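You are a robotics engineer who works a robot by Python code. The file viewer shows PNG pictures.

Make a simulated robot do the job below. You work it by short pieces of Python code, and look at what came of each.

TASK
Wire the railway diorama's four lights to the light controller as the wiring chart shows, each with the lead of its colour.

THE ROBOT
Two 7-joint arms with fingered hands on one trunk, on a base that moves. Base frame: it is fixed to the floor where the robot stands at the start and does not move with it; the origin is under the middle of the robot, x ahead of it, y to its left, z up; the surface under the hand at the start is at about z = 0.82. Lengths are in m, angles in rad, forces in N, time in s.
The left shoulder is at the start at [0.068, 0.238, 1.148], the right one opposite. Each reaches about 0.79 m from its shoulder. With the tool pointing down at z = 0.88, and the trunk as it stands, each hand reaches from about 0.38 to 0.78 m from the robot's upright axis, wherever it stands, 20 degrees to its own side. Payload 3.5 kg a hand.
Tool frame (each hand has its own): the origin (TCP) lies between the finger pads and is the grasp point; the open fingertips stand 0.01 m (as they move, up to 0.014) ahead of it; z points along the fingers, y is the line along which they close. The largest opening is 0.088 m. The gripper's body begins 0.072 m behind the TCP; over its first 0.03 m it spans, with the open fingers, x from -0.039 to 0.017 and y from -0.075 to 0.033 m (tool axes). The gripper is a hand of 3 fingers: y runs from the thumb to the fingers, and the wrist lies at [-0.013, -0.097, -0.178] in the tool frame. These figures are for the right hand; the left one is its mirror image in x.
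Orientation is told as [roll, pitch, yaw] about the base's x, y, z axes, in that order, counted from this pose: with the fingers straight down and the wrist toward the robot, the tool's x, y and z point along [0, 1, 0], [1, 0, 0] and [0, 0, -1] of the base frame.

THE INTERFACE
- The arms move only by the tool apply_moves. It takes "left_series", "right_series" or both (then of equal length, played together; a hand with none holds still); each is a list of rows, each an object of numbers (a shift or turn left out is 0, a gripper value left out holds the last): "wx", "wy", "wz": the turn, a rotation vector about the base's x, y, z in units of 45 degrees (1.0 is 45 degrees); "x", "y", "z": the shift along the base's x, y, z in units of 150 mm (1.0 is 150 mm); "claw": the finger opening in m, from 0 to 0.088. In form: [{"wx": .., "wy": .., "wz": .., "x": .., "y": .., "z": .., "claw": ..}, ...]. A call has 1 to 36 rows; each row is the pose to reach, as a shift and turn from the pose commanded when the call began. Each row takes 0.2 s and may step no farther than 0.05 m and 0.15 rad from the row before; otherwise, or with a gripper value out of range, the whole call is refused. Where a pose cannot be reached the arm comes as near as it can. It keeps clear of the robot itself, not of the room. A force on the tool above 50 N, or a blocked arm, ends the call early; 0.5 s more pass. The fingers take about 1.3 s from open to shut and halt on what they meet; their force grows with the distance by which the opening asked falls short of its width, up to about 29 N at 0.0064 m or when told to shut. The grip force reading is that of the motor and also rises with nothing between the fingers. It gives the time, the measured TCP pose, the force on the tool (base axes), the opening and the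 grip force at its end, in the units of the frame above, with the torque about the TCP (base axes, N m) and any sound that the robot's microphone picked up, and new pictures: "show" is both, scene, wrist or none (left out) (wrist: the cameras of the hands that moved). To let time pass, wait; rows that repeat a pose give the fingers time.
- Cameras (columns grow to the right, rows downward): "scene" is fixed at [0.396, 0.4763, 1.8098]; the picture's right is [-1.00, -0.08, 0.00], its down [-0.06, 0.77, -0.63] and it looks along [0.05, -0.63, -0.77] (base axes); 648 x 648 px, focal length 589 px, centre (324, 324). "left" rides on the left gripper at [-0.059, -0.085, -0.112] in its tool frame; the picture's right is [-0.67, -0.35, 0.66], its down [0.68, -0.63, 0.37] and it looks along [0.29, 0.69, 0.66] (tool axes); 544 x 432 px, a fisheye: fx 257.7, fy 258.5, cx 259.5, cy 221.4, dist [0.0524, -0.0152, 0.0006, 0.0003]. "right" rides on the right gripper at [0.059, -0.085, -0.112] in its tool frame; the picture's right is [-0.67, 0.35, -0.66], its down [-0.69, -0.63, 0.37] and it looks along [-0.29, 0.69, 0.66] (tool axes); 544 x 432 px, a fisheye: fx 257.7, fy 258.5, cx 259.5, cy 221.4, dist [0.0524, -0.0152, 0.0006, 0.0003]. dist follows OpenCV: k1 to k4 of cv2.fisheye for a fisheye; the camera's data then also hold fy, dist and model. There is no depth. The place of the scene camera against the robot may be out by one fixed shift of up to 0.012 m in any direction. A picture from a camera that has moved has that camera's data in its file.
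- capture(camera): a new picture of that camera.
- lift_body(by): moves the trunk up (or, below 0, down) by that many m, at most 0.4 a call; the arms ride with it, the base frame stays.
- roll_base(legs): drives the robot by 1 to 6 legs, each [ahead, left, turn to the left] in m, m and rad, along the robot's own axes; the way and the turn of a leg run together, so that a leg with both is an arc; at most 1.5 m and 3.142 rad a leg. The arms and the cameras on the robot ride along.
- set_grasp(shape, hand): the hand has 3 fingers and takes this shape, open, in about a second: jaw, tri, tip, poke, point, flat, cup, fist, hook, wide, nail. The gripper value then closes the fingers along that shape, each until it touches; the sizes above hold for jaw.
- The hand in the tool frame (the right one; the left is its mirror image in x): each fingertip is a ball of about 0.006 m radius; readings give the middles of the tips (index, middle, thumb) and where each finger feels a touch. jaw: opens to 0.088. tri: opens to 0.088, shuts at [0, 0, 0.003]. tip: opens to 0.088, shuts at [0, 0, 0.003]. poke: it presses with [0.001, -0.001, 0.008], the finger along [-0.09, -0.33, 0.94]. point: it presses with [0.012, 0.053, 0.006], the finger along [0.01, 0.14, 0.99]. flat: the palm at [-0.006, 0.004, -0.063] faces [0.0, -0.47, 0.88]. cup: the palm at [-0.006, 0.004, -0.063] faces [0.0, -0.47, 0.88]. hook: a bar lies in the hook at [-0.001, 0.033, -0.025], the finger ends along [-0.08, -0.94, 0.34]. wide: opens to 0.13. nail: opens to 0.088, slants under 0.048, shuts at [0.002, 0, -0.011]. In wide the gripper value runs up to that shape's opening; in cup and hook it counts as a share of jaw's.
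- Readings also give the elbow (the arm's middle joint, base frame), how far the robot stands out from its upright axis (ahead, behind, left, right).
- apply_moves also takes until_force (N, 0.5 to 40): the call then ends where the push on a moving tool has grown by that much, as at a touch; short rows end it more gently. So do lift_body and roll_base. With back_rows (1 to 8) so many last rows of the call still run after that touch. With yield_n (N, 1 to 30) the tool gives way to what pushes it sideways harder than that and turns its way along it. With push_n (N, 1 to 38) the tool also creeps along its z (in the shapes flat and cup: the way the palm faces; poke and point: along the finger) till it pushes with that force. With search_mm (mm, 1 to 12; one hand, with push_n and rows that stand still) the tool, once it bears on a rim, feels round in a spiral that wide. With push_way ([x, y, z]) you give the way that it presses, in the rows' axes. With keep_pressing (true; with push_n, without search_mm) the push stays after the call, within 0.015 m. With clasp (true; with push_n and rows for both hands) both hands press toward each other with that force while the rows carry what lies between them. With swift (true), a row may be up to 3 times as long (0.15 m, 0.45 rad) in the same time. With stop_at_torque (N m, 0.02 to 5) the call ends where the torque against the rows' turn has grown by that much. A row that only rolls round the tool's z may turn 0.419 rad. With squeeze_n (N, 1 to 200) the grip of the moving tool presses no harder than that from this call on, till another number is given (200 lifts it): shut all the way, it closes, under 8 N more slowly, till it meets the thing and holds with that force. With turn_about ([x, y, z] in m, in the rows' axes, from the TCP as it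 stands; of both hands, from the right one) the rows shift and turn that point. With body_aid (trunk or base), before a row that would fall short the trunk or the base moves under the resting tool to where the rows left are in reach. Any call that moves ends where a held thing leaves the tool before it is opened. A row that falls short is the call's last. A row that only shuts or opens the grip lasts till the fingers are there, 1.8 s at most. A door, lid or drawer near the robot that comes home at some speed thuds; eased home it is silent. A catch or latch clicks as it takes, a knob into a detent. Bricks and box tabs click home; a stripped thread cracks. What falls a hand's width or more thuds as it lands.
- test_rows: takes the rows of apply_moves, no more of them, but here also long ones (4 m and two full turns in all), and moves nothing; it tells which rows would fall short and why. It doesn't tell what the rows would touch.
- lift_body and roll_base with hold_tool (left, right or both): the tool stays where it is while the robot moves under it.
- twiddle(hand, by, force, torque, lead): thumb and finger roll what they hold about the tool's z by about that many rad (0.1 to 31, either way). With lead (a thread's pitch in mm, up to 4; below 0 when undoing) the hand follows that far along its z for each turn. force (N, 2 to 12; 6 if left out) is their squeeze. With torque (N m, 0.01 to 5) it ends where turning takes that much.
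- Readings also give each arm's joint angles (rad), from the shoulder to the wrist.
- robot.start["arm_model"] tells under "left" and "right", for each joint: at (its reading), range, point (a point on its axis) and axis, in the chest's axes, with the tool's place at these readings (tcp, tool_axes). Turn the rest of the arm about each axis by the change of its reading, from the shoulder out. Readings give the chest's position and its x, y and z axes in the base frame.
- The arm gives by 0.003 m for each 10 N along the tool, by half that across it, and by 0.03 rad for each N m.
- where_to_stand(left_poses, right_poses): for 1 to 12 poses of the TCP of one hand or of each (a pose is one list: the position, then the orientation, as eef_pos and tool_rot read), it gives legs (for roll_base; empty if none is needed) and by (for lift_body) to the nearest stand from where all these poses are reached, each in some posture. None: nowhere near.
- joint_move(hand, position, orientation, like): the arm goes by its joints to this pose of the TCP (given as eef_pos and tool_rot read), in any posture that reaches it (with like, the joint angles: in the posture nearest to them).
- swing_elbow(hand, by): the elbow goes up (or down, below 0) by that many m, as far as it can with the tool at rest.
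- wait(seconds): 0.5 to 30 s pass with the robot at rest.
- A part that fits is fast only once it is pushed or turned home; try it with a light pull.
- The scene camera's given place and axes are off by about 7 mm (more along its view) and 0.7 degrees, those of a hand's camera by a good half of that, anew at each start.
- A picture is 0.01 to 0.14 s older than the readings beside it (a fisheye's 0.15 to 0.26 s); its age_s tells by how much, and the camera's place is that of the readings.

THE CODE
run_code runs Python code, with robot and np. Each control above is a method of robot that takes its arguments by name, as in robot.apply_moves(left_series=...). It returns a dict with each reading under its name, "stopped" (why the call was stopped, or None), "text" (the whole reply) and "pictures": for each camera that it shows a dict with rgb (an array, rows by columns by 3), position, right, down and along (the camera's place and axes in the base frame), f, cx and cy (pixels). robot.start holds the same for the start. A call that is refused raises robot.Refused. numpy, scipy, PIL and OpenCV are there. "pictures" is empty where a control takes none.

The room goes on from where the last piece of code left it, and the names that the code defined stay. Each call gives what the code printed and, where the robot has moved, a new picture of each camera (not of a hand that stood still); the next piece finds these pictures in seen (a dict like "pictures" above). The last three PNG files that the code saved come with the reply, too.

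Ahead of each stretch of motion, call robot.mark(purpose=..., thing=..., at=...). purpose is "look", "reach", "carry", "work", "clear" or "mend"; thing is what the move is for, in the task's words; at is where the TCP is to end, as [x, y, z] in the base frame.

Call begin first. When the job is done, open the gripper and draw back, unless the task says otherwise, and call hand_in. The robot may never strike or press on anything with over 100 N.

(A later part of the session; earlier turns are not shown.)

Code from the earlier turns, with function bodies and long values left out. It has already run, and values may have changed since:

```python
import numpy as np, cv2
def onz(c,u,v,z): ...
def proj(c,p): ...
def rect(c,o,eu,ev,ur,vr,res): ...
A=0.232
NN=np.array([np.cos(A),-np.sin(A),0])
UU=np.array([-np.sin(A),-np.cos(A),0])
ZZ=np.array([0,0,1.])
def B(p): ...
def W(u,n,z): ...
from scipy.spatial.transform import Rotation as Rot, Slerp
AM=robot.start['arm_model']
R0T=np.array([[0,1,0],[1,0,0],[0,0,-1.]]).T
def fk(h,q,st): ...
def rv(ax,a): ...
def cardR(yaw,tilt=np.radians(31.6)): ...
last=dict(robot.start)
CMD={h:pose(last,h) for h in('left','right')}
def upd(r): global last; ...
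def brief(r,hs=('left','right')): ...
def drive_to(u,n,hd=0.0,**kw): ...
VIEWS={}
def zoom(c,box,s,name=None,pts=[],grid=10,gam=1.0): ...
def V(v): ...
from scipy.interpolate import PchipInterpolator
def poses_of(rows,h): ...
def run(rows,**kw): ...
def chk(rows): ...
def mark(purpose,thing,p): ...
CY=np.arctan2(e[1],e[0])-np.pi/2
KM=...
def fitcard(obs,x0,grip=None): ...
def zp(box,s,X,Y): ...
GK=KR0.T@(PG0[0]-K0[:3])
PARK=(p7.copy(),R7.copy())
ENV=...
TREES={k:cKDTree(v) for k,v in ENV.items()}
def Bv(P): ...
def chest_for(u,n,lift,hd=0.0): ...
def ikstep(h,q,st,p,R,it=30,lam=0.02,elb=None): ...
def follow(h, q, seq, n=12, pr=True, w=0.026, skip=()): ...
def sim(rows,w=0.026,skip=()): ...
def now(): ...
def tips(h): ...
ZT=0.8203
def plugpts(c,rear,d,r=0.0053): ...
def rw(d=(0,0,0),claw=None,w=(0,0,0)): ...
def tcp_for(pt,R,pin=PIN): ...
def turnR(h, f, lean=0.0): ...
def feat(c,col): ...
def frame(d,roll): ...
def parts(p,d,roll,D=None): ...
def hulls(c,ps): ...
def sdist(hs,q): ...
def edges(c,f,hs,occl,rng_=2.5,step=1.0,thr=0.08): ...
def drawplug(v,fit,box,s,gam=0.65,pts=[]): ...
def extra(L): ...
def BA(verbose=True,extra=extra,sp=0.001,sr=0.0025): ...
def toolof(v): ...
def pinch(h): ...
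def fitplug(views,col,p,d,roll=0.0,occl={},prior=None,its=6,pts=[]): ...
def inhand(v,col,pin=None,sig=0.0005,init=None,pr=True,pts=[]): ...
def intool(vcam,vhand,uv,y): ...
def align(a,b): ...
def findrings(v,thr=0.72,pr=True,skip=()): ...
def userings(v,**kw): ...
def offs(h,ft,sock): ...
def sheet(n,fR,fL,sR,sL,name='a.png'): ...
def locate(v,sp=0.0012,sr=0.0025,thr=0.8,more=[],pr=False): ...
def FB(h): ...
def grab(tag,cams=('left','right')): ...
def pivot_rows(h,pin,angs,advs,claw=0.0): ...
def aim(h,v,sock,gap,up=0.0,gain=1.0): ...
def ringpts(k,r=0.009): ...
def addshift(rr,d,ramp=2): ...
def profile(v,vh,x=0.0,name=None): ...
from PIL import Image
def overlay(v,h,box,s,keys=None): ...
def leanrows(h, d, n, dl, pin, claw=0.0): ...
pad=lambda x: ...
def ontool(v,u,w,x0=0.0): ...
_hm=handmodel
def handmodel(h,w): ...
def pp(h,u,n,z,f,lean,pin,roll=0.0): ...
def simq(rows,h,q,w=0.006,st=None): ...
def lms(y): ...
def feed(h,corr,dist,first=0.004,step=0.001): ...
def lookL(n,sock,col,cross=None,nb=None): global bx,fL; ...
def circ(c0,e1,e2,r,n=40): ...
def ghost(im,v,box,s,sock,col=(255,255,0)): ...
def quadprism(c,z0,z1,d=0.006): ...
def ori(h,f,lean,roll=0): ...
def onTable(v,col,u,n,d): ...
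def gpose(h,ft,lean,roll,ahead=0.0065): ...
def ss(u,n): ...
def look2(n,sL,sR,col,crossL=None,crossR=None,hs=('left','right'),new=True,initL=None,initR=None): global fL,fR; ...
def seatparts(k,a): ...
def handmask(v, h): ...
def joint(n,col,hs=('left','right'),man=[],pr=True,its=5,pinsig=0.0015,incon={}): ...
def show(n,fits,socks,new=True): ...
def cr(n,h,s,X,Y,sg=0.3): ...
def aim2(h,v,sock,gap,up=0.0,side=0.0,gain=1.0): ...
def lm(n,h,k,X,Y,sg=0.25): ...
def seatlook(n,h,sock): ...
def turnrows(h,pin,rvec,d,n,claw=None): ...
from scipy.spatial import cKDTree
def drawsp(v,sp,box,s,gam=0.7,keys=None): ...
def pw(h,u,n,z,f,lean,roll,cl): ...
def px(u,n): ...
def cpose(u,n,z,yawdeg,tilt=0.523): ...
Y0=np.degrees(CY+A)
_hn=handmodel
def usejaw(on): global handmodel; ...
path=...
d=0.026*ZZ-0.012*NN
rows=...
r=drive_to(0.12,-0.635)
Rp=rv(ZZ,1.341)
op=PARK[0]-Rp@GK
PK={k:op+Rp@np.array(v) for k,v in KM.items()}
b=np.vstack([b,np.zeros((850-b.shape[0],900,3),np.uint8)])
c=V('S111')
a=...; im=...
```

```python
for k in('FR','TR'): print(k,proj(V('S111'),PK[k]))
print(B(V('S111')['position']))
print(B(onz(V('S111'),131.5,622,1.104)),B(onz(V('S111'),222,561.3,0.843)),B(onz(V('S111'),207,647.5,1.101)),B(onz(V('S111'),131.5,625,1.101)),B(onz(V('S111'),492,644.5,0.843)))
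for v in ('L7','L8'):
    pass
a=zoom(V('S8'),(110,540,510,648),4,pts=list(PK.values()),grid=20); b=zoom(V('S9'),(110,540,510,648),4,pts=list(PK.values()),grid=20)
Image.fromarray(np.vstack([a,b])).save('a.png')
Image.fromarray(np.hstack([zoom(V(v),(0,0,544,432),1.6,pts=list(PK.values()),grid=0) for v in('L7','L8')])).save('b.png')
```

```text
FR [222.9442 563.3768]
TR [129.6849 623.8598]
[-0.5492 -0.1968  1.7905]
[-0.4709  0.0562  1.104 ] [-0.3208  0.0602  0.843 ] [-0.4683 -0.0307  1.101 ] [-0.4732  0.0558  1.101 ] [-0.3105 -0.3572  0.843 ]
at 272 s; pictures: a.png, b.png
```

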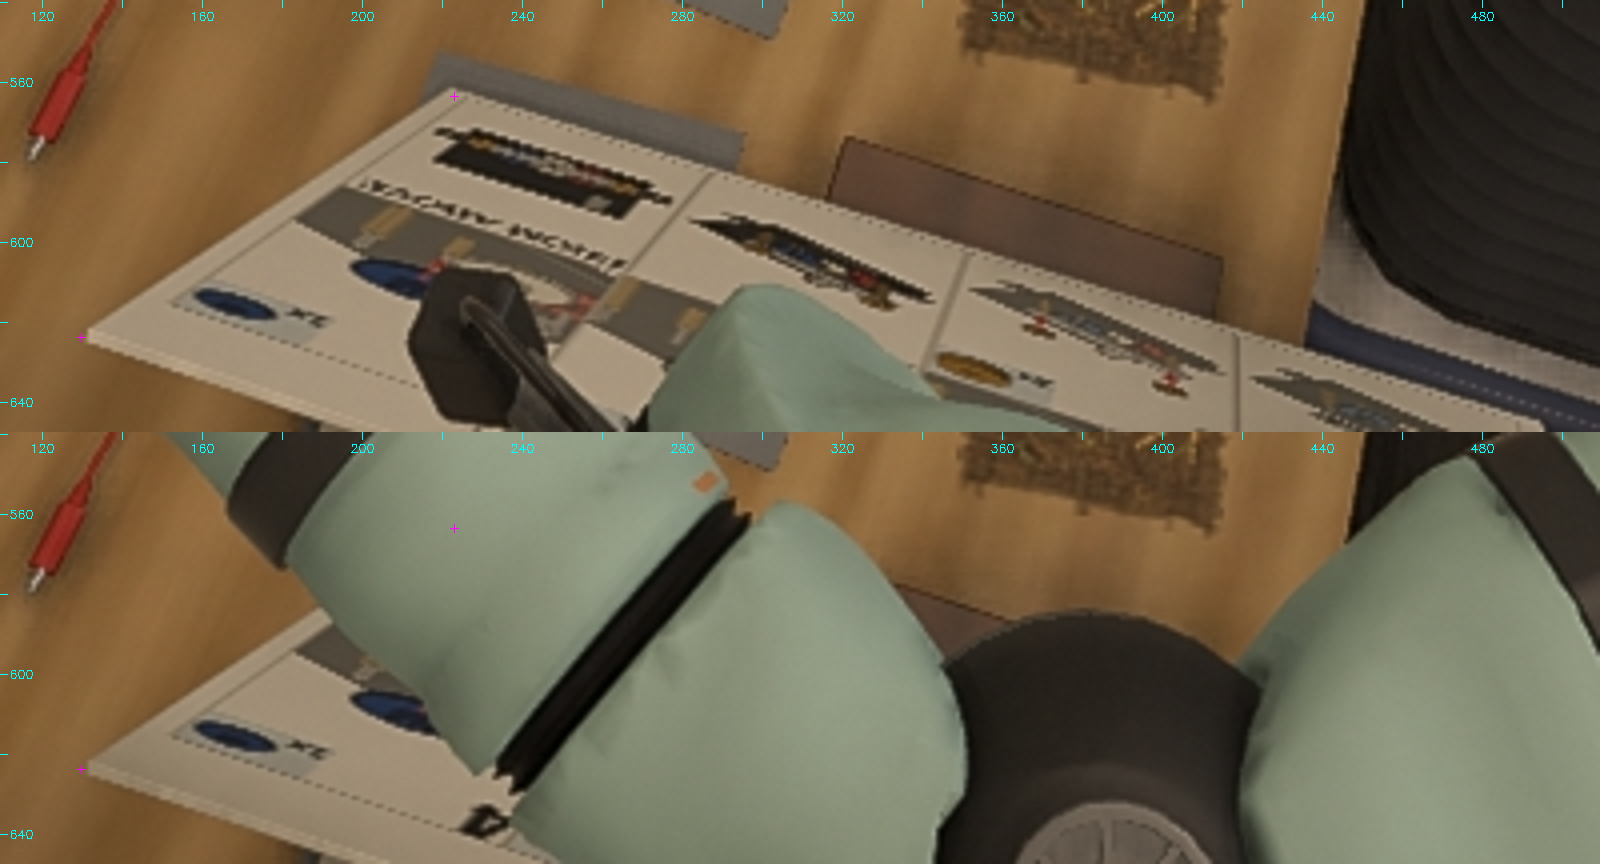

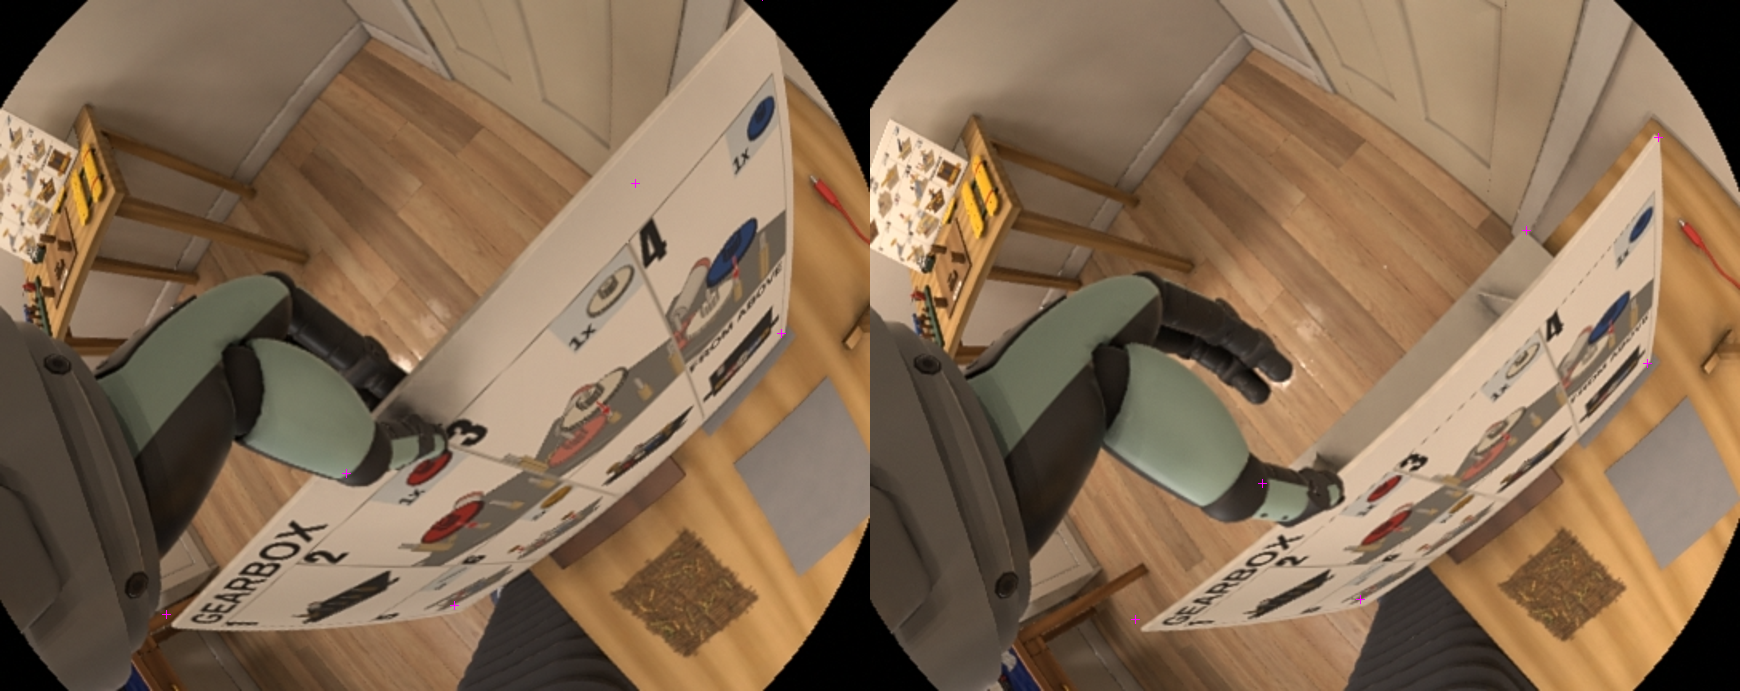

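```python
from scipy.spatial.transform import RotationSpline
from scipy.interpolate import CubicSpline
def flow(h,wps,N=None,vmax=0.036,wmax=0.125,claw=None,start=None):
    p0,R0_=CMD[h] if start is None else start
    P=np.array([p0]+[w[0] for w in wps]); Rs=Rot.from_matrix(np.array([R0_]+[w[1] for w in wps]))
    sg=np.maximum(np.linalg.norm(np.diff(P,axis=0),axis=1)/vmax,(Rs[1:]*Rs[:-1].inv()).magnitude()/wmax); kn=np.r_[0,np.cumsum(np.maximum(sg,0.5))]
    N=N or int(np.ceil(kn[-1]+2))
    w=np.minimum(1,np.minimum(np.arange(1,N+1)/2.5,np.arange(N,0,-1)/3.0)); s=np.cumsum(w)/w.sum()*kn[-1]
    pp_=PchipInterpolator(kn,P)(s); RR=RotationSpline(kn,Rs)(s); out=[]; prev=np.zeros(3); c0=last[h+'_width']
    for i,(p,Rr) in enumerate(zip(pp_,RR)):
        v=Rot.from_matrix(Rr.as_matrix()@R0_.T).as_rotvec(); m=np.linalg.norm(v)
        if m>1e-6:
            v2=v*(1-2*np.pi/m)
            if np.linalg.norm(v2-prev)<np.linalg.norm(v-prev): v=v2
        prev=v; out.append(rw(p-p0,None if claw is None else (claw if claw==0 else c0+(claw-c0)*min(1,(i+1)/(0.5*N))),v))
    a=np.array([[0]*6]+[[r[k] for k in('x','y','z','wx','wy','wz')] for r in out]); dd=np.diff(a,axis=0)
    print(h,N,'rows, max step',np.linalg.norm(dd[:,:3],axis=1).max()*0.15,np.linalg.norm(dd[:,3:],axis=1).max()*np.pi/4,'max turn',np.linalg.norm(a[:,3:],axis=1).max()*np.pi/4)
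    return out
usejaw(True)
G2=cpose(-0.4545,-0.152,1.081,91.3,0.522); HOV=(G2[0]-0.068*G2[1][:,2],G2[1]); print(B(HOV[0]))
# true card sheet as the obstacle
def cardpts(o,R):
    g=[]; ys=np.linspace(-0.21,0.21,85)
    for t in np.linspace(0,1,62): g+=[o+R@np.array([0.15*t,y,0.002+0.261*t]) for y in ys]
    for t in np.linspace(0,1,39): g+=[o+R@np.array([0.19*t,y,0.002]) for y in ys]
    return Bv(np.array(g))
Rp=rv(ZZ,-A+np.radians(91.3)); op=G2[0]-Rp@GK; ENV['card']=cardpts(op,Rp); TREES['card']=cKDTree(ENV['card'])
wl=[cpose(-0.06,-0.16,1.05,-35,0.2),cpose(-0.24,-0.18,1.15,30,0.4),cpose(-0.43,-0.158,1.175,82,0.5),HOV]
Lr=flow('left',wl,claw=0.045)
Rw=(W(0.49,-0.16,0.99),ori('right',0.9,0.3,0.1))
Rr=flow('right',[(W(0.33,-0.135,0.985),ori('right',0.96,0.4,0.11)),Rw],N=16); Rr=Rr+[dict(Rr[-1]) for _ in range(len(Lr)-len(Rr))]
rows={'left_series':Lr,'right_series':Rr}; chk(rows); sim(rows,0.05)
```

```text
[-0.4884 -0.1528  1.1399]
left 29 rows, max step 0.0317493236558644 0.13681910351460086 max turn 3.270861412517605
right 16 rows, max step 0.02073144528598502 0.019021149919548244 max turn 0.23905303548983303
29 rows: ['every row is in reach']
left q [ 1.66  1.39 -1.77  0.67  2.47 -1.88  1.78] err 0.0000 elb [-0.353 -0.416  1.323] path fing/card 38 end fing/card 43 palm/card 88 flange/card 142
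right q [ 1.03  1.54 -1.23  1.69  2.36 -0.91 -1.16] err 0.0000 elb [ 0.638 -0.475  1.262] path fing/press 124 end fing/press 125 fing/gearbox 129 palm/press 167
at 272 s; pictures: scene
```

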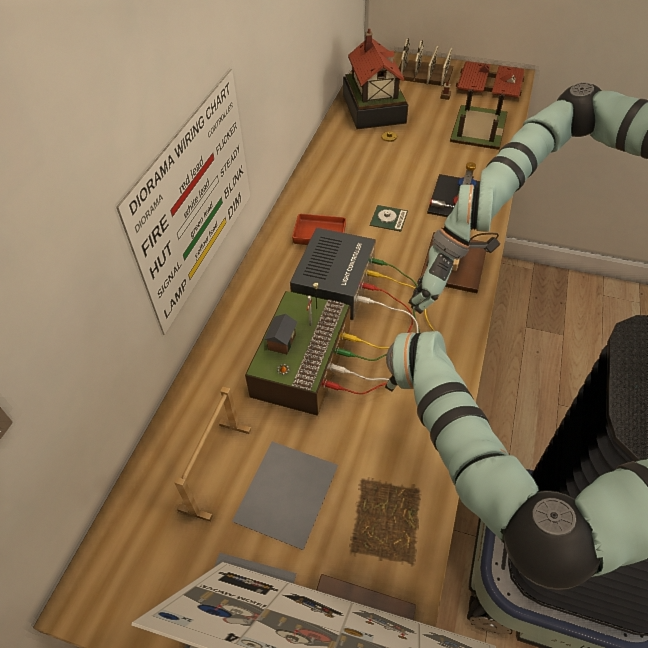

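```python
q=last['left_joint angles']
for p,R in poses_of(rows,'left'): q,_,_,_=ikstep('left',q,last,p,R,8)
follow('left',q,[(p,R,last) for p,R in [HOV]+path],w=0.003,skip=('card',))
mark('reach','GEARBOX card',G2[0])
r=upd(robot.set_grasp(shape='jaw',hand='left')); brief(r,['left'])
Lr=flow('left',wl,claw=0.045)
Rr=flow('right',[(W(0.33,-0.135,0.985),ori('right',0.96,0.4,0.11)),Rw],N=16); Rr=Rr+[dict(Rr[-1]) for _ in range(len(Lr)-len(Rr))]
rows={'left_series':Lr,'right_series':Rr}; assert chk(rows)
r=run(rows,squeeze_n=200); now(); grab('112',('left','right','scene'))
PK={k:op+Rp@np.array(v) for k,v in KM.items()}
zoom(V('L112'),(0,0,544,432),2.5,'a.png',pts=list(PK.values())+[op+Rp@np.array([0.15,y,0.263]) for y in np.linspace(-0.15,0.15,7)],grid=0);
```

```text
left [-0.459 -0.151  1.081] q [ 1.59  1.45 -1.79  0.94  2.39 -1.67  1.84] err 0.000 0.000 elb [-0.37 -0.43  1.31] | path palm/table 291 | end palm/table 291 fing/rack 361 flange/table 365
  left [-0.45  -0.155  1.12 ] q [ 1.68  1.48 -1.78  0.98  2.41 -1.78  1.88] err 0.000 0.000 elb [-0.37 -0.44  1.33] | path palm/table 294 | end palm/table 330 cam/wall 374 fing/rack 374
  left [-0.36  -0.175  1.12 ] q [ 1.73  1.59 -1.73  1.43  2.32 -1.72  1.75] err 0.000 0.000 elb [-0.38 -0.47  1.34] | path palm/table 330 | end palm/table 330 fing/rack 352 palm/rack 371
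  left [-0.2   -0.215  1.12 ] q [ 1.78  1.54 -1.63  1.89  2.27 -1.66  1.57] err 0.000 0.000 elb [-0.37 -0.46  1.35] | path palm/table 330 | end palm/table 330 fing/dio 345 fing/rack 357
  left [-0.02  -0.245  1.11 ] q [ 1.85  1.13 -1.57  2.03  2.24 -1.59  1.71] err 0.000 0.000 elb [-0.29 -0.36  1.36] | path fing/dio 302 | end fing/dio 303 palm/dio 310 fing/signal 317
  left [ 0.143 -0.25   1.065] q [ 1.87  0.59 -1.58  1.76  2.16 -1.51  1.88] err 0.000 0.000 elb [-0.14 -0.3   1.34] | path palm/table 275 | end palm/table 275 fing/dio 275 fing/signal 276
  left [ 0.143 -0.095  1.064] q [ 1.77  0.33 -1.51  0.91  2.23 -1.67  1.35] err 0.000 0.000 elb [-0.08 -0.29  1.29] | path fing/signal 146 | end fing/signal 146 palm/signal 151 fing/lamp 153
t 272.4 stopped: None | base [ 0.1236 -0.6348] -0.003 chest [-0.1954, -0.0763, 1.2306]
  left B [ 0.0204 -0.1164  0.9591] rot [0.35, 0.077, -1.808] F [-0.1, -0.2, 0.7] T [-0.01, 0.03, -0.01] w 0.0817 g 0.1 elb [-0.2886 -0.3412  1.2003] q [1.243, 0.935, -1.314, 1.691, 1.731, -0.838, -0.522]
left 29 rows, max step 0.0317498377009822 0.13680766450095327 max turn 3.2712009316872743
right 16 rows, max step 0.020709765757868485 0.01898133089192837 max turn 0.23917842327454417
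29 rows: ['every row is in reach']
t 279.4 stopped: None | base [ 0.1235 -0.6349] -0.003 chest [-0.1973, -0.0758, 1.2318]
  left B [-0.4898 -0.1523  1.1384] rot [0.008, 0.522, 1.364] F [-0.4, 1.3, -0.1] T [0.0, 0.04, 0.0] w 0.0442 g 0.1 elb [-0.3547 -0.4186  1.3189] q [1.623, 1.395, -1.689, 0.667, 2.442, -1.913, 1.787]
  right B [ 0.4891 -0.1596  0.9919] rot [-0.301, 0.098, 1.181] F [0.3, -0.2, -0.2] T [0.01, 0.01, 0.01] w 0.0141 g 0.0 elb [ 0.6401 -0.4788  1.2672] q [1.038, 1.548, -1.232, 1.71, 2.354, -0.906, -1.154]
  >> left joints allow a turn about the tool's z of: [1.571, -0.175]
  >> right joints allow a turn about the tool's z of: [0.524, -3.491]
left fing/card 41 palm/card 87 flange/card 140
right fing/press 128 fing/gearbox 141 palm/press 169
at 279 s; pictures: scene, right, left, a.png
```

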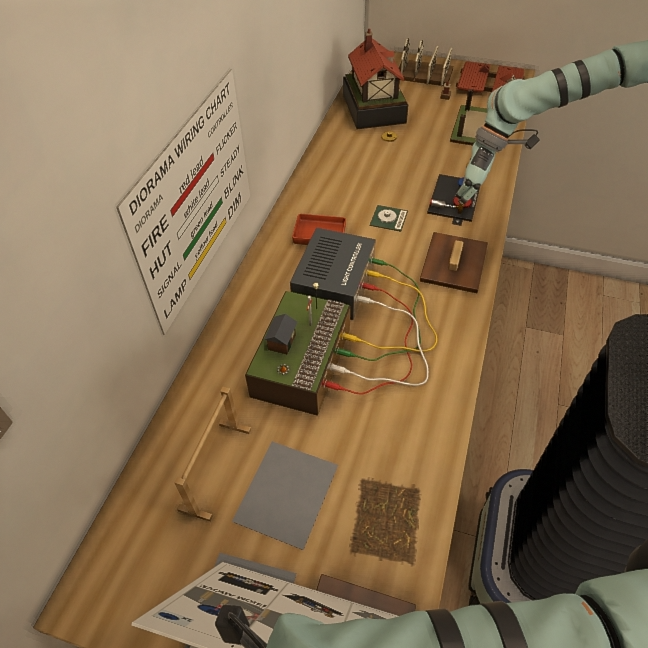

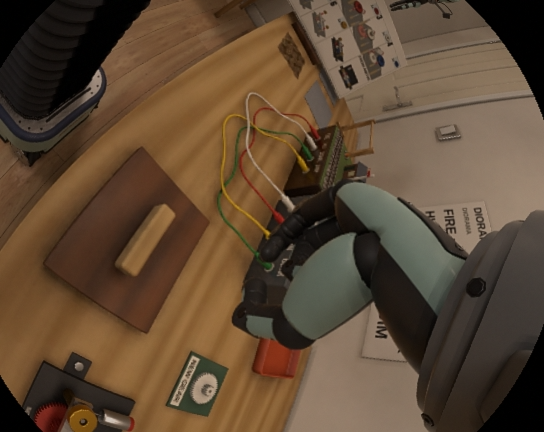

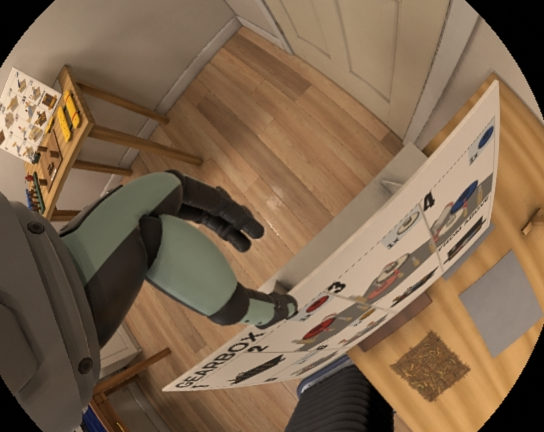

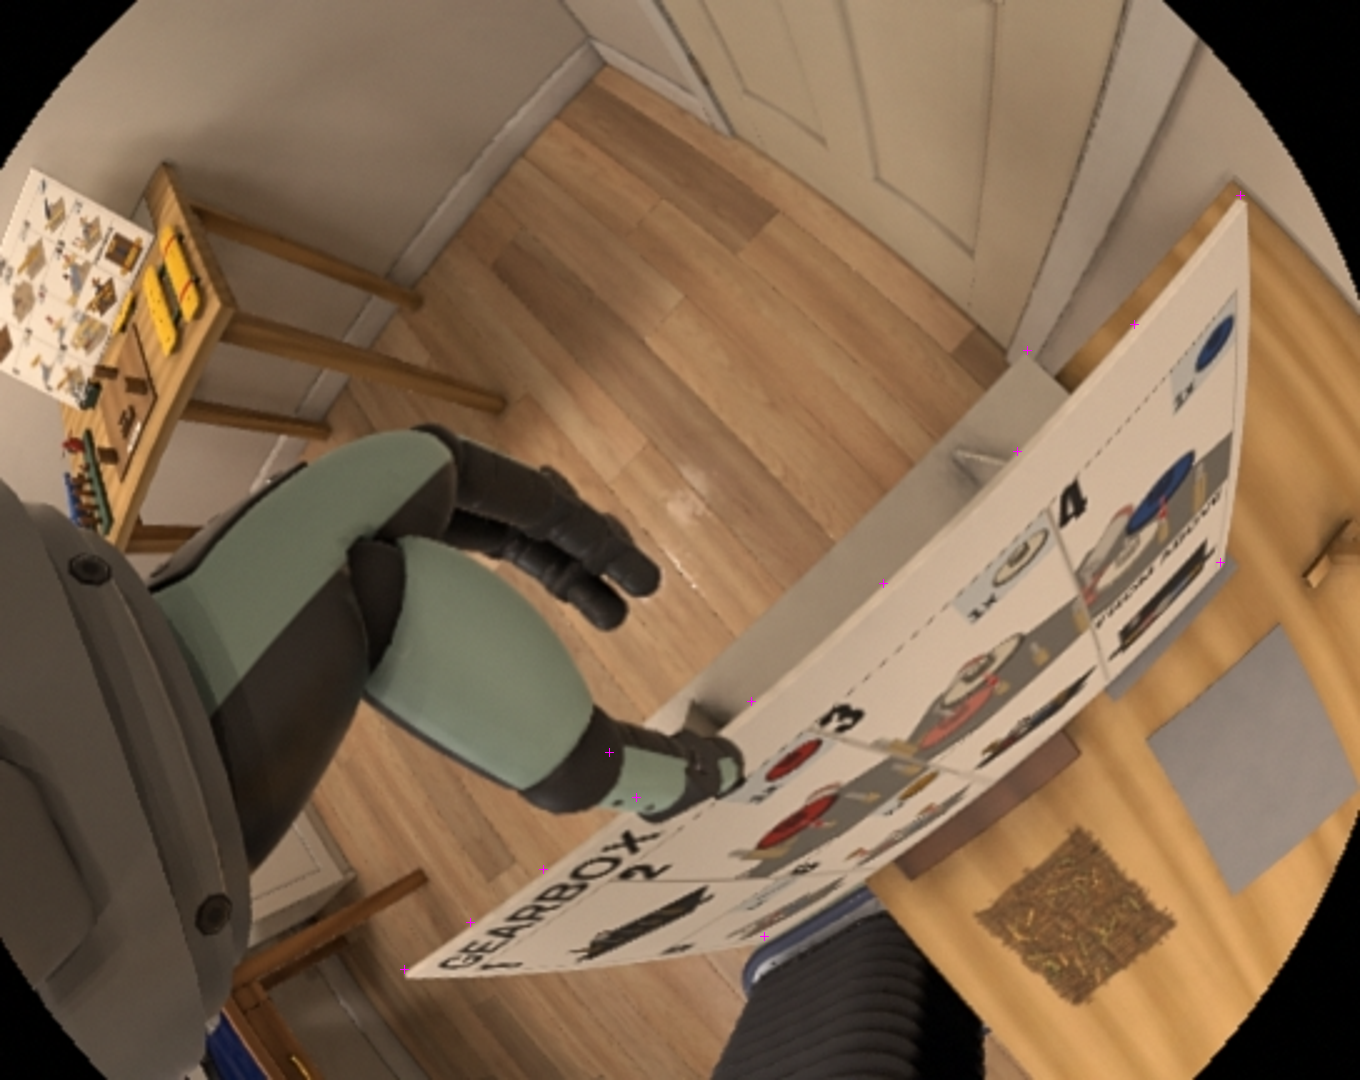

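```python
z=lambda X,Y:(X/2.5-0.5,Y/2.5-0.5)
obs=[('L112','TR',*z(1243,200)),('L112','TL',*z(405,974)),('L112','BR',*z(1027,354)),('L112','FR',*z(1222,562)),('L112','FL',*z(765,938))]
x,Rc=fitcard(obs,np.r_[op,Rot.from_matrix(Rp).as_rotvec()])
g=x[:3]+Rc@GK; print('grip',B(g),'planned',B(G2[0]))
```

```text
res [-0.1 -0.1  0.2  0.   0.2 -0.8 -0.5  0.8  0.2  0.2] rpy [-0.0008 -0.0008  1.5955]
FL [-0.3116 -0.3613  0.8421]
FR [-0.3219  0.0586  0.8425]
BL [-0.5015 -0.366   0.8433]
BR [-0.5119  0.0539  0.8436]
TL [-0.4613 -0.3652  1.1033]
TR [-0.4717  0.0547  1.1036]
grip [-0.4526 -0.153   1.0814] planned [-0.4545 -0.152   1.081 ]
at 279 s; pictures: none, as the robot has not moved
```

```python
G2=cpose(-0.4525,-0.1525,1.0795,91.4,0.523)
mark('reach','GEARBOX card',G2[0])
Lr=flow('left',[G2],N=7,claw=0.036)
Lr=Lr+[dict(Lr[-1],claw=0.0)]
rows={'left_series':Lr}; assert chk(rows)
r=run(rows,squeeze_n=200); tips('left'); print(FB('left')); grab('113',('left','right','scene'))
PK={k:x[:3]+Rc@np.array(v) for k,v in KM.items()}
zoom(V('L113'),(0,0,544,432),2.5,'a.png',pts=list(PK.values()),grid=0);
```

```text
left 7 rows, max step 0.01340778997577357 0.0014827740459786446 max turn 0.0077104250390888605
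8 rows: ['every row is in reach']
t 283.3 stopped: None | base [ 0.1235 -0.6349] -0.003 chest [-0.1971, -0.075, 1.2326]
  left B [-0.4523 -0.1533  1.0784] rot [-0.002, 0.519, 1.361] F [-0.1, 0.7, -0.2] T [0.03, -0.01, 0.01] w 0.0002 g 29.4 elb [-0.3678 -0.4422  1.315 ] q [1.573, 1.484, -1.751, 1.014, 2.354, -1.67, 1.904]
  >> left joints allow a turn about the tool's z of: [1.396, -0.524]
   left tips [[-0.0051, 0.003, 0.0027], [0.0092, 0.0039, 0.0032], [0.0001, -0.0052, 0.0015]] touch [[-0.0055, -0.0001, 0.0024], [0.0083, -0.0002, 0.0034], [-0.0007, -0.0025, 0.0022]]
[-0.7 -0.3 -0.2]
at 283 s; pictures: scene, left, a.png
```

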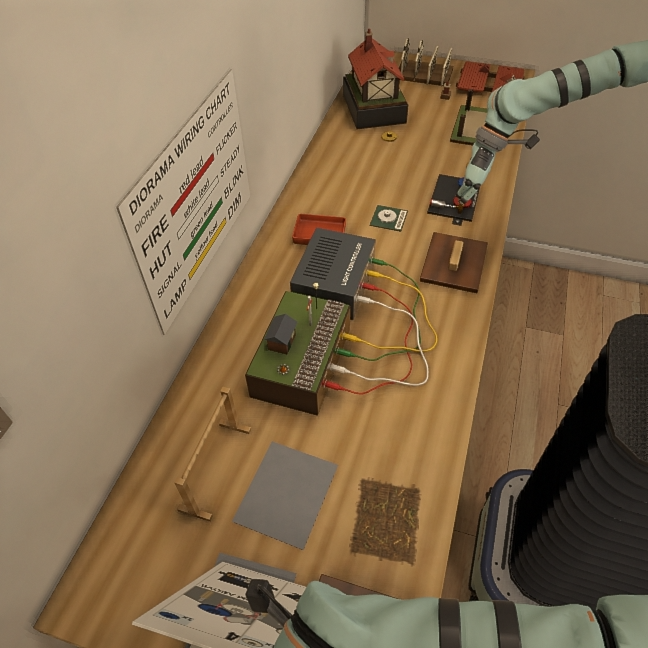

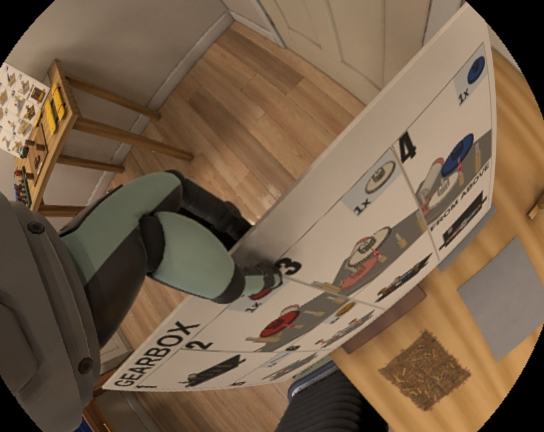

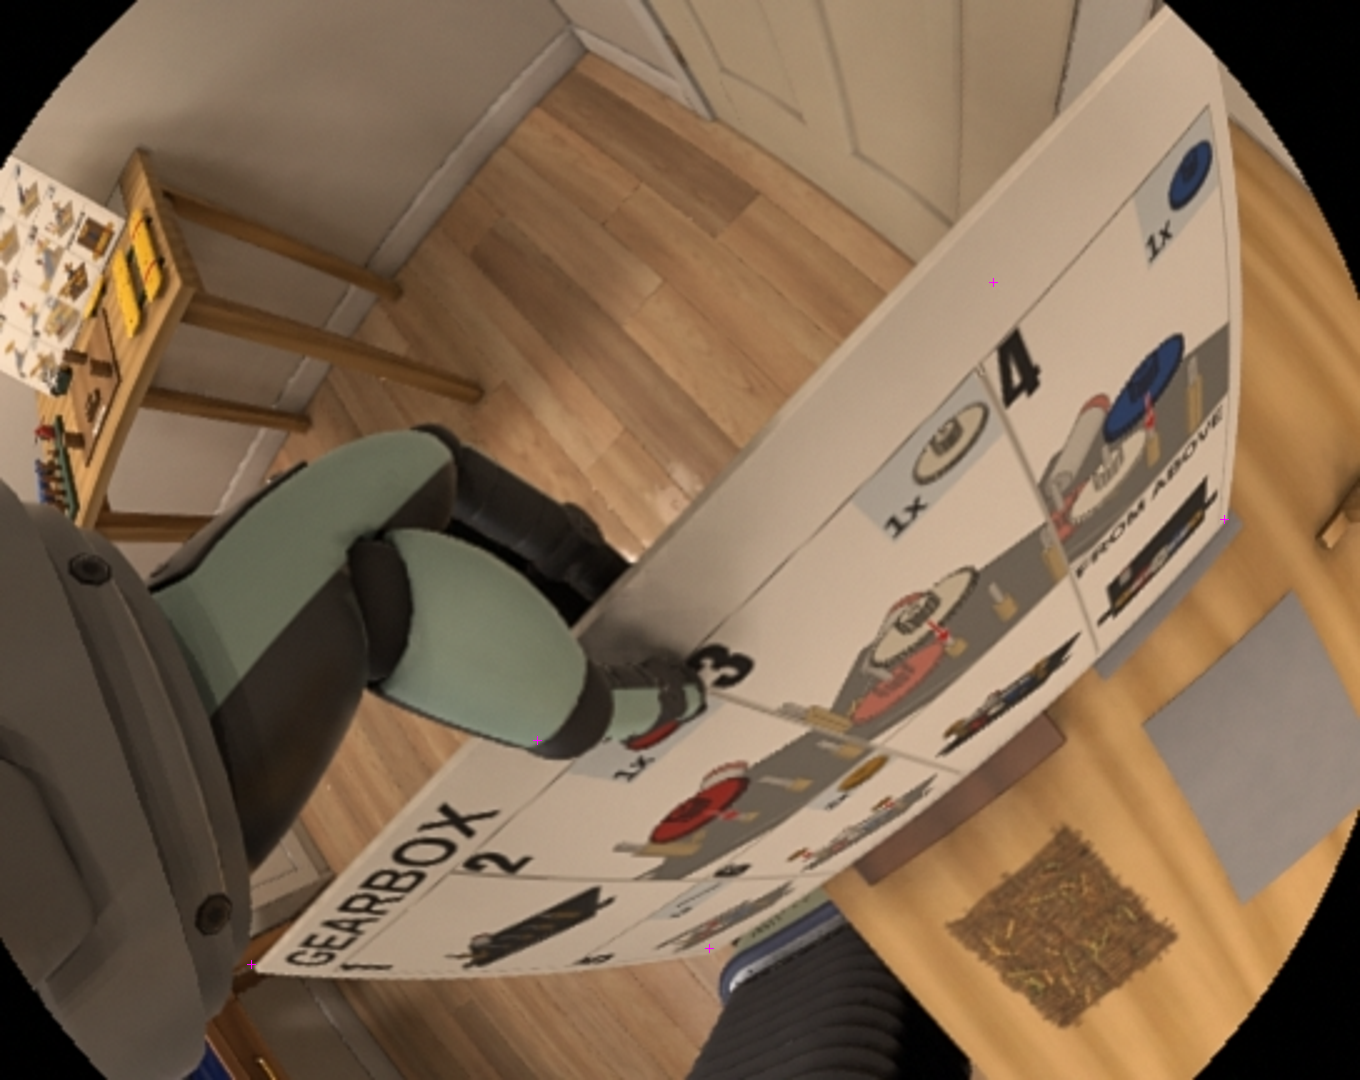

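```python
p,R=CMD['left']; GK2=Rc.T@(p-x[:3]); print('grip in card',GK2)
mark('carry','GEARBOX card',W(0.144,-0.095,1.061))
Lr=flow('left',[cpose(-0.451,-0.153,1.095,91.4,0.60),cpose(-0.435,-0.157,1.115,88,0.68)],N=6,claw=0)
rows={'left_series':Lr}; assert chk(rows)
r=run(rows); tips('left'); print(FB('left')); grab('114',('left','right','scene'))
def pred(theta=None):
    p,R=CMD['left']; yaw=np.arctan2(-R[0,0],R[1,0]); tilt=np.arcsin(-R[2,1])
    th=(tilt-0.523-0.13) if theta is None else theta
    Rk_=rv(ZZ,yaw)@rv([0,1,0],th); return p-Rk_@GK2,Rk_
o_,R_=pred(); PK={k:o_+R_@np.array(v) for k,v in KM.items()}
zoom(V('L114'),(0,0,544,432),2.5,'a.png',pts=list(PK.values()),grid=0);
zoom(V('R114'),(280,0,440,130),8,'b.png',pts=list(PK.values()),grid=0,gam=0.7);
zoom(V('S114'),(110,500,510,648),4,'c.png',pts=list(PK.values()),grid=20);
```

```text
grip in card [ 0.1357 -0.0016  0.238 ]
left 6 rows, max step 0.010560763289092763 0.042963097649407714 max turn 0.17119741822319767
6 rows: ['every row is in reach']
t 285.4 stopped: None | base [ 0.1235 -0.6348] -0.003 chest [-0.1968, -0.0749, 1.2326]
  left B [-0.435  -0.1562  1.1159] rot [-0.002, 0.683, 1.308] F [0.7, 0.0, -3.5] T [0.15, -0.05, 0.0] w 0.0001 g 29.1 elb [-0.3674 -0.4385  1.3178] q [1.599, 1.477, -1.696, 0.911, 2.569, -1.855, 1.85]
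  >> left joints allow a turn about the tool's z of: [1.222, -0.349]
   left tips [[-0.0054, 0.0017, 0.0027], [0.0104, 0.0034, 0.0029], [-0.0002, -0.0073, 0.0022]] touch [[-0.0055, 0.0005, 0.0033], [0.0093, -0.0007, 0.004], [-0.0001, -0.0041, 0.0013]]
[-0.2  0.7 -3.5]
at 285 s; pictures: scene, left, a.png, b.png, c.png
```

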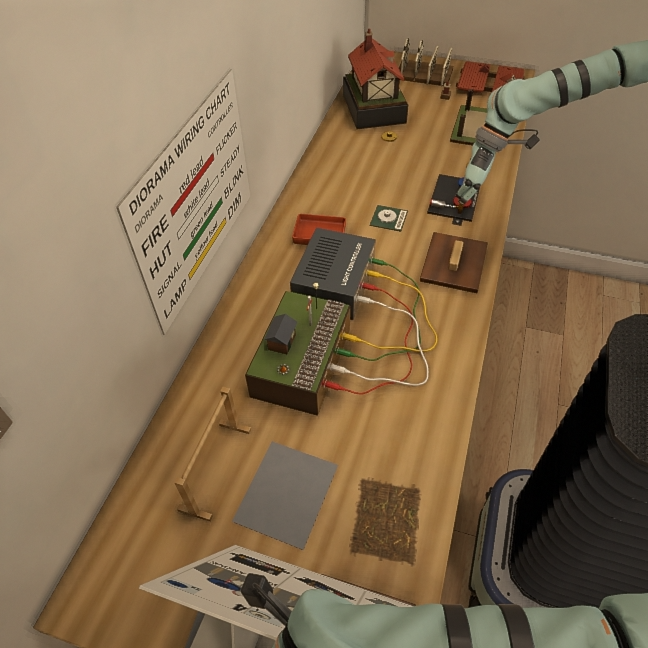

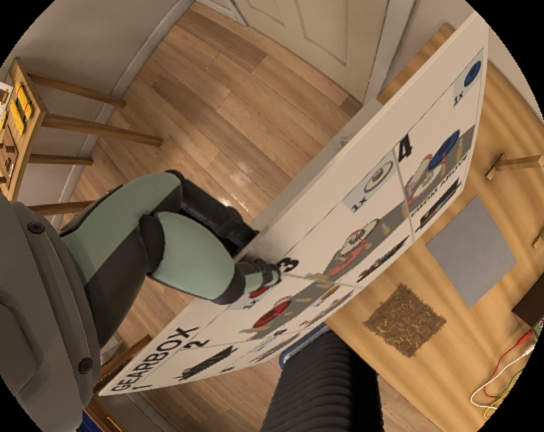

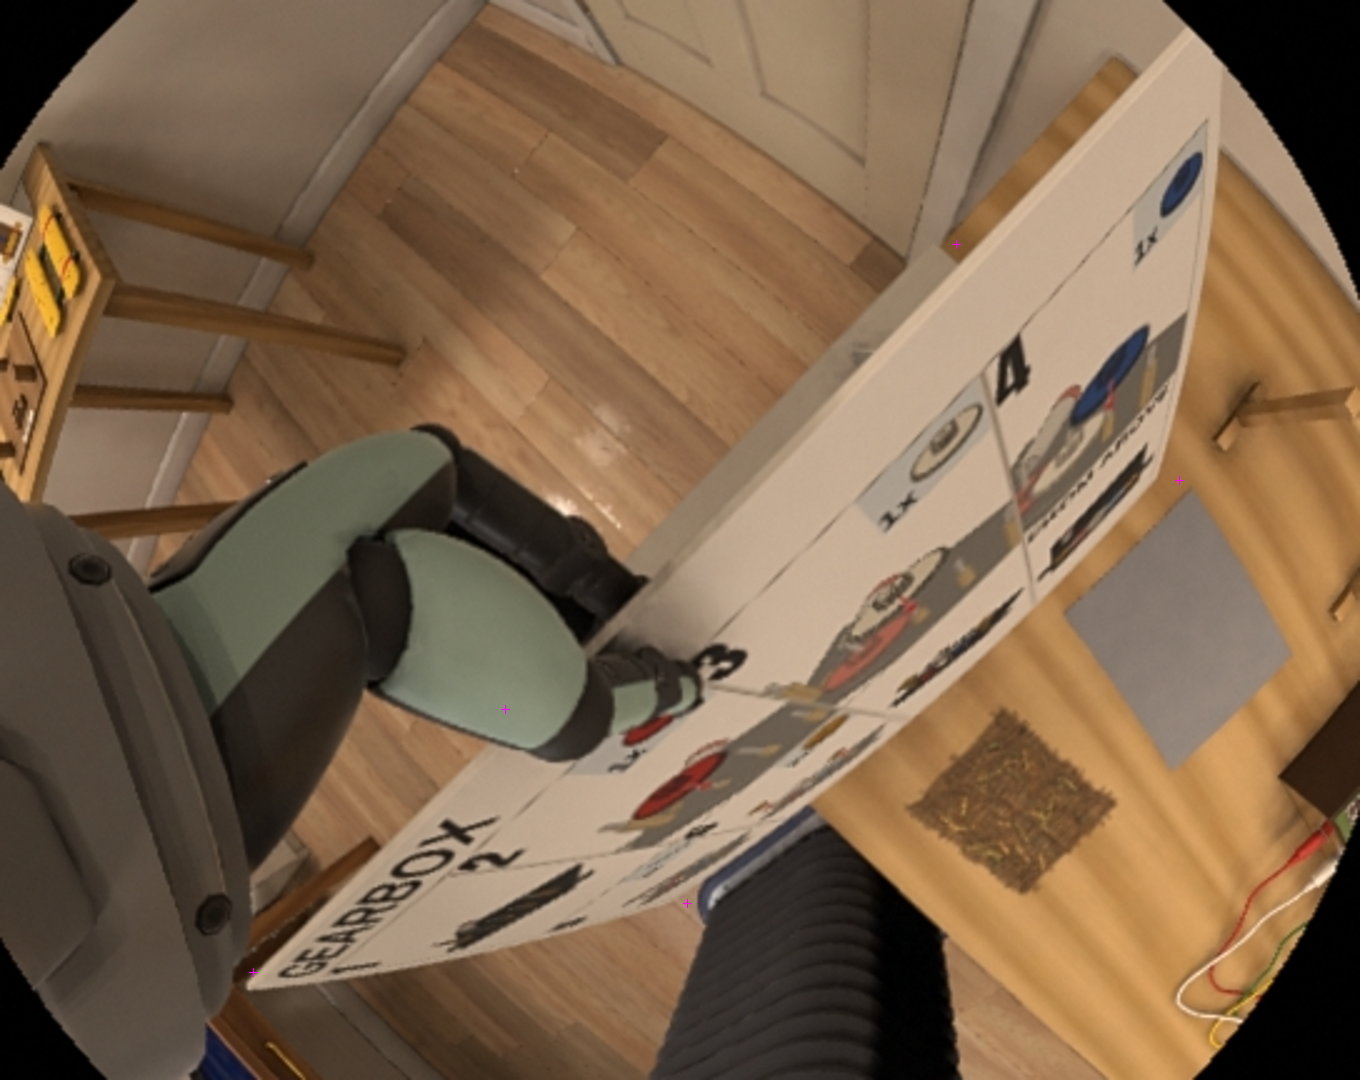

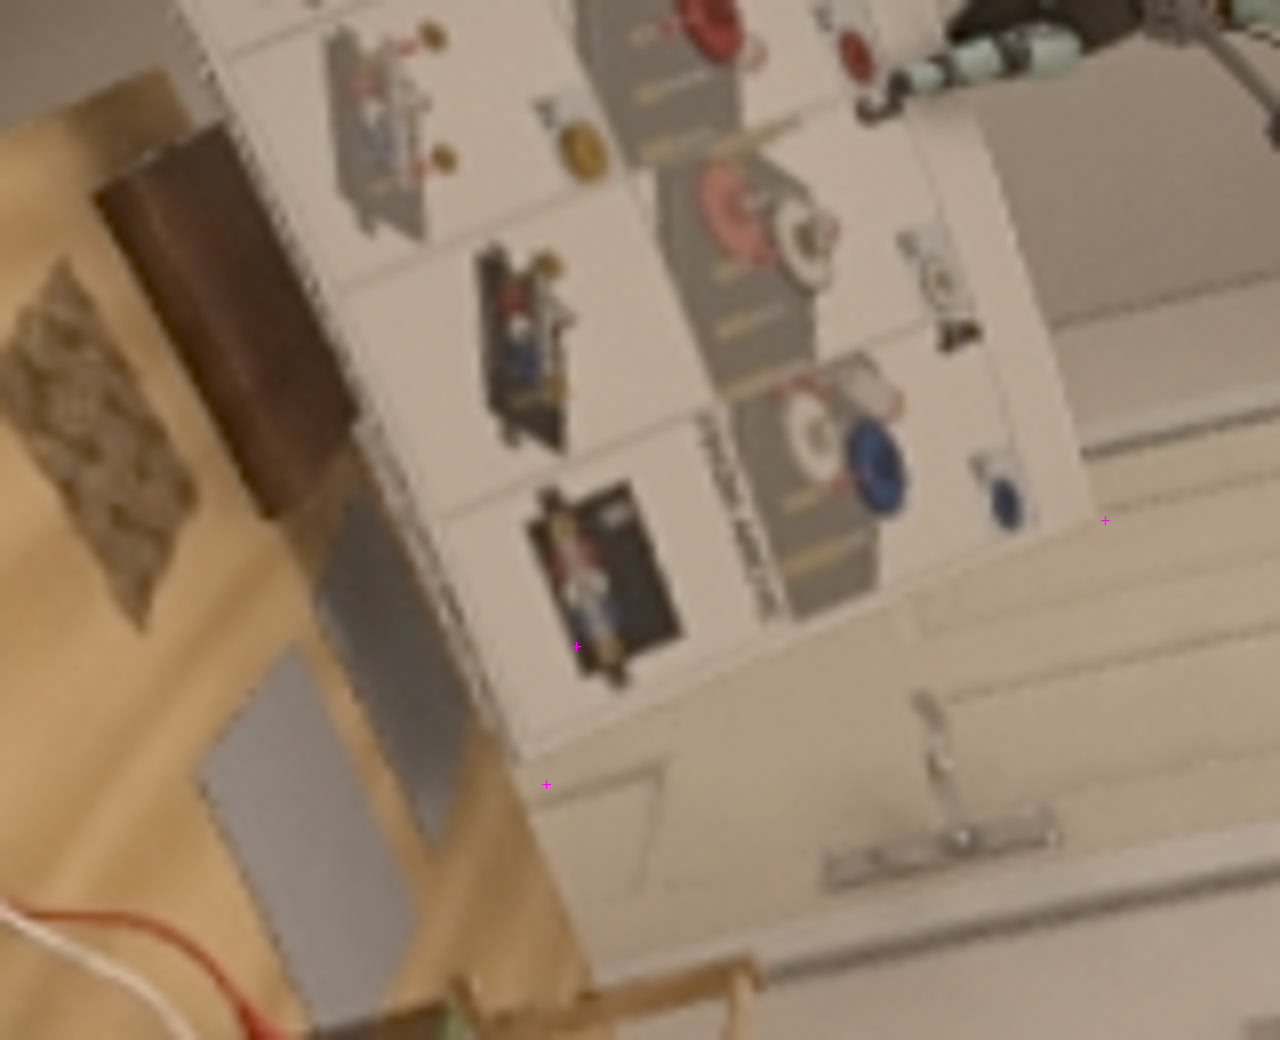

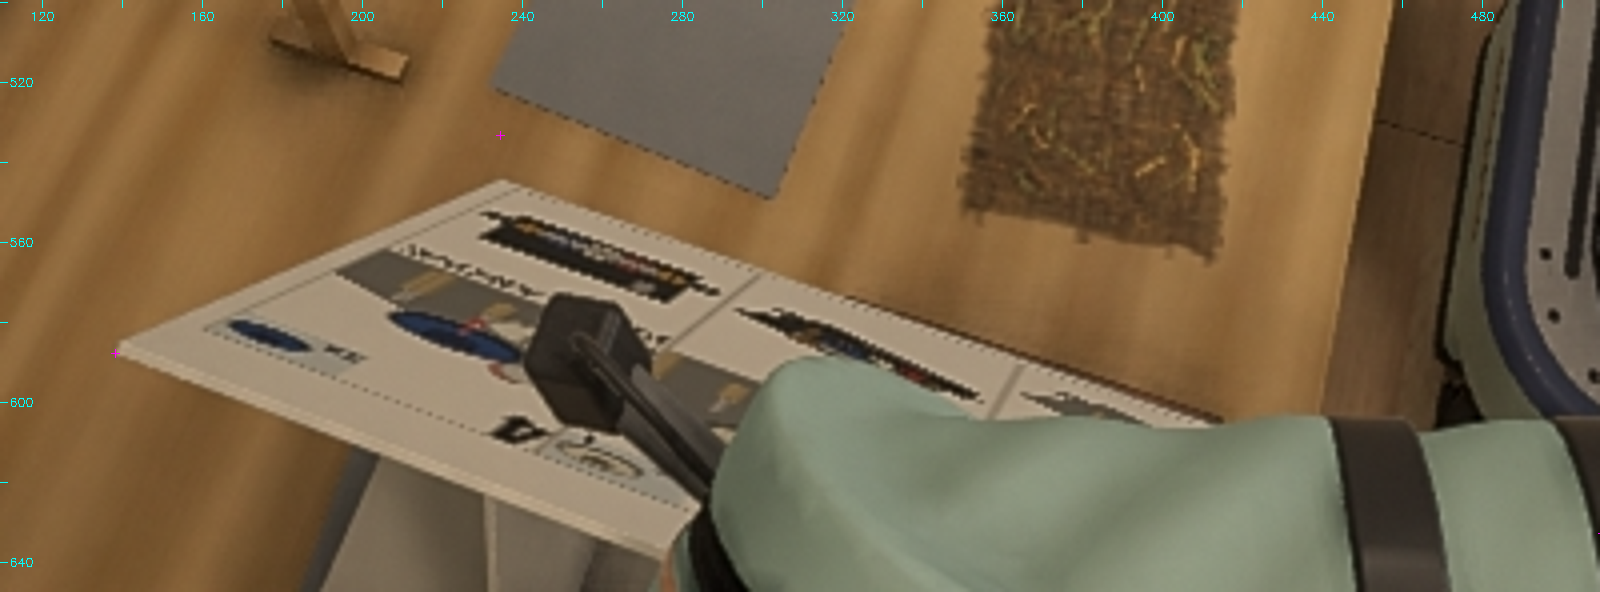

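```python
obs=[('L114','TL',*z(250,989)),('L114','BR',*z(938,245)),('L114','FR',*z(1158,476)),('S114','FR',235,544),('S114','TR',139,585.5),('R114','FR',*zp((280,0),8,525,765)),('R114','TR',*zp((280,0),8,1103,513))]
x4,R4=fitcard(obs,np.r_[o_,Rot.from_matrix(R_).as_rotvec()],grip=(GK2,CMD['left'][0]))
def corners(p,yaw,th):
    Rk_=rv(ZZ,-A+np.radians(yaw))@rv([0,1,0],th); o=p-Rk_@GK2; return {k:np.round(B(o+Rk_@np.array(v)),3) for k,v in KM.items() if k[0]!='T'}
WP=[(-0.35,-0.175,1.115,62,0.70),(-0.2,-0.205,1.115,22,0.74),(-0.02,-0.215,1.108,0,0.80),(0.135,-0.215,1.088,-3,0.86)]
for w in WP: print(w,corners(W(*w[:3]),w[3],0.0))
Lr=flow('left',[cpose(*w) for w in WP],N=30,claw=0); rows={'left_series':Lr}; chk(rows)
q=last['left_joint angles']; qs=[]
for p,R in poses_of(rows,'left'): q,ep,_,el=ikstep('left',q,last,p,R,8); qs.append(q)
qs=np.array(qs); print(np.round(qs.min(0),2),np.round(qs.max(0),2),np.round(q,2),ep)
st2=chest_for(0.1235,-0.535,0.08)
follow('left',q,[cpose(0.135,-0.115,1.066,-3,0.86)+(st2,),cpose(0.137,-0.06,1.066,-3,0.86)+(st2,),cpose(0.14,-0.095,1.06,-3,0.523)+(st2,)],w=0.003,skip=('card',))
```

```text
res [-0.4  0.  -0.3 -1.6 -0.5 -0.5  1.  -1.6  0.7  0.9 -0.6  0.9 -0.6  1.5 -0.2 -1.1  0.3] rpy [ 0.0249 -0.0146  1.5453]
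FL [-0.3061 -0.3768  0.8839]
FR [-0.2955  0.043   0.8734]
BL [-0.496  -0.3719  0.8877]
BR [-0.4854  0.0478  0.8772]
TL [-0.452  -0.3665  1.147 ]
TR [-0.4414  0.0532  1.1365]
(-0.35, -0.175, 1.115, 62, 0.7) {'FL': array([-0.33 , -0.426,  0.879]), 'FR': array([-0.132, -0.055,  0.879]), 'BL': array([-0.497, -0.336,  0.88 ]), 'BR': array([-0.3  ,  0.034,  0.88 ])}
(-0.2, -0.205, 1.115, 22, 0.74) {'FL': array([-0.345, -0.41 ,  0.879]), 'FR': array([ 0.044, -0.253,  0.879]), 'BL': array([-0.417, -0.234,  0.88 ]), 'BR': array([-0.027, -0.077,  0.88 ])}
(-0.02, -0.215, 1.108, 0, 0.8) {'FL': array([-0.232, -0.351,  0.872]), 'FR': array([ 0.188, -0.351,  0.872]), 'BL': array([-0.232, -0.161,  0.873]), 'BR': array([ 0.188, -0.161,  0.873])}
(0.135, -0.215, 1.088, -3, 0.86) {'FL': array([-0.083, -0.339,  0.852]), 'FR': array([ 0.336, -0.361,  0.852]), 'BL': array([-0.073, -0.15 ,  0.853]), 'BR': array([ 0.346, -0.172,  0.853])}
left 30 rows, max step 0.024884556979038425 0.08595154405464482 max turn 1.6013954828330315
30 rows: ['every row is in reach']
[ 1.6   0.49 -1.69  0.93  2.5  -1.85  1.5 ] [ 1.81  1.53 -1.53  1.71  2.62 -1.82  1.83] [ 1.81  0.49 -1.54  1.29  2.62 -1.84  1.64] 2.0294008640714266e-09
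  left [ 0.137 -0.06   1.066] q [ 1.78  0.36 -1.53  0.95  2.62 -1.93  1.49] err 0.000 0.000 elb [-0.08 -0.18  1.28] | path fing/signal 106 | end fing/signal 106 palm/signal 110 fing/lamp 116
  left [ 0.14  -0.095  1.06 ] q [ 1.84  0.57 -1.56  1.56  2.17 -1.56  1.75] err 0.000 0.000 elb [-0.14 -0.19  1.32] | path fing/signal 109 | end fing/signal 143 palm/signal 148 fing/lamp 151
at 285 s; pictures: scene
```

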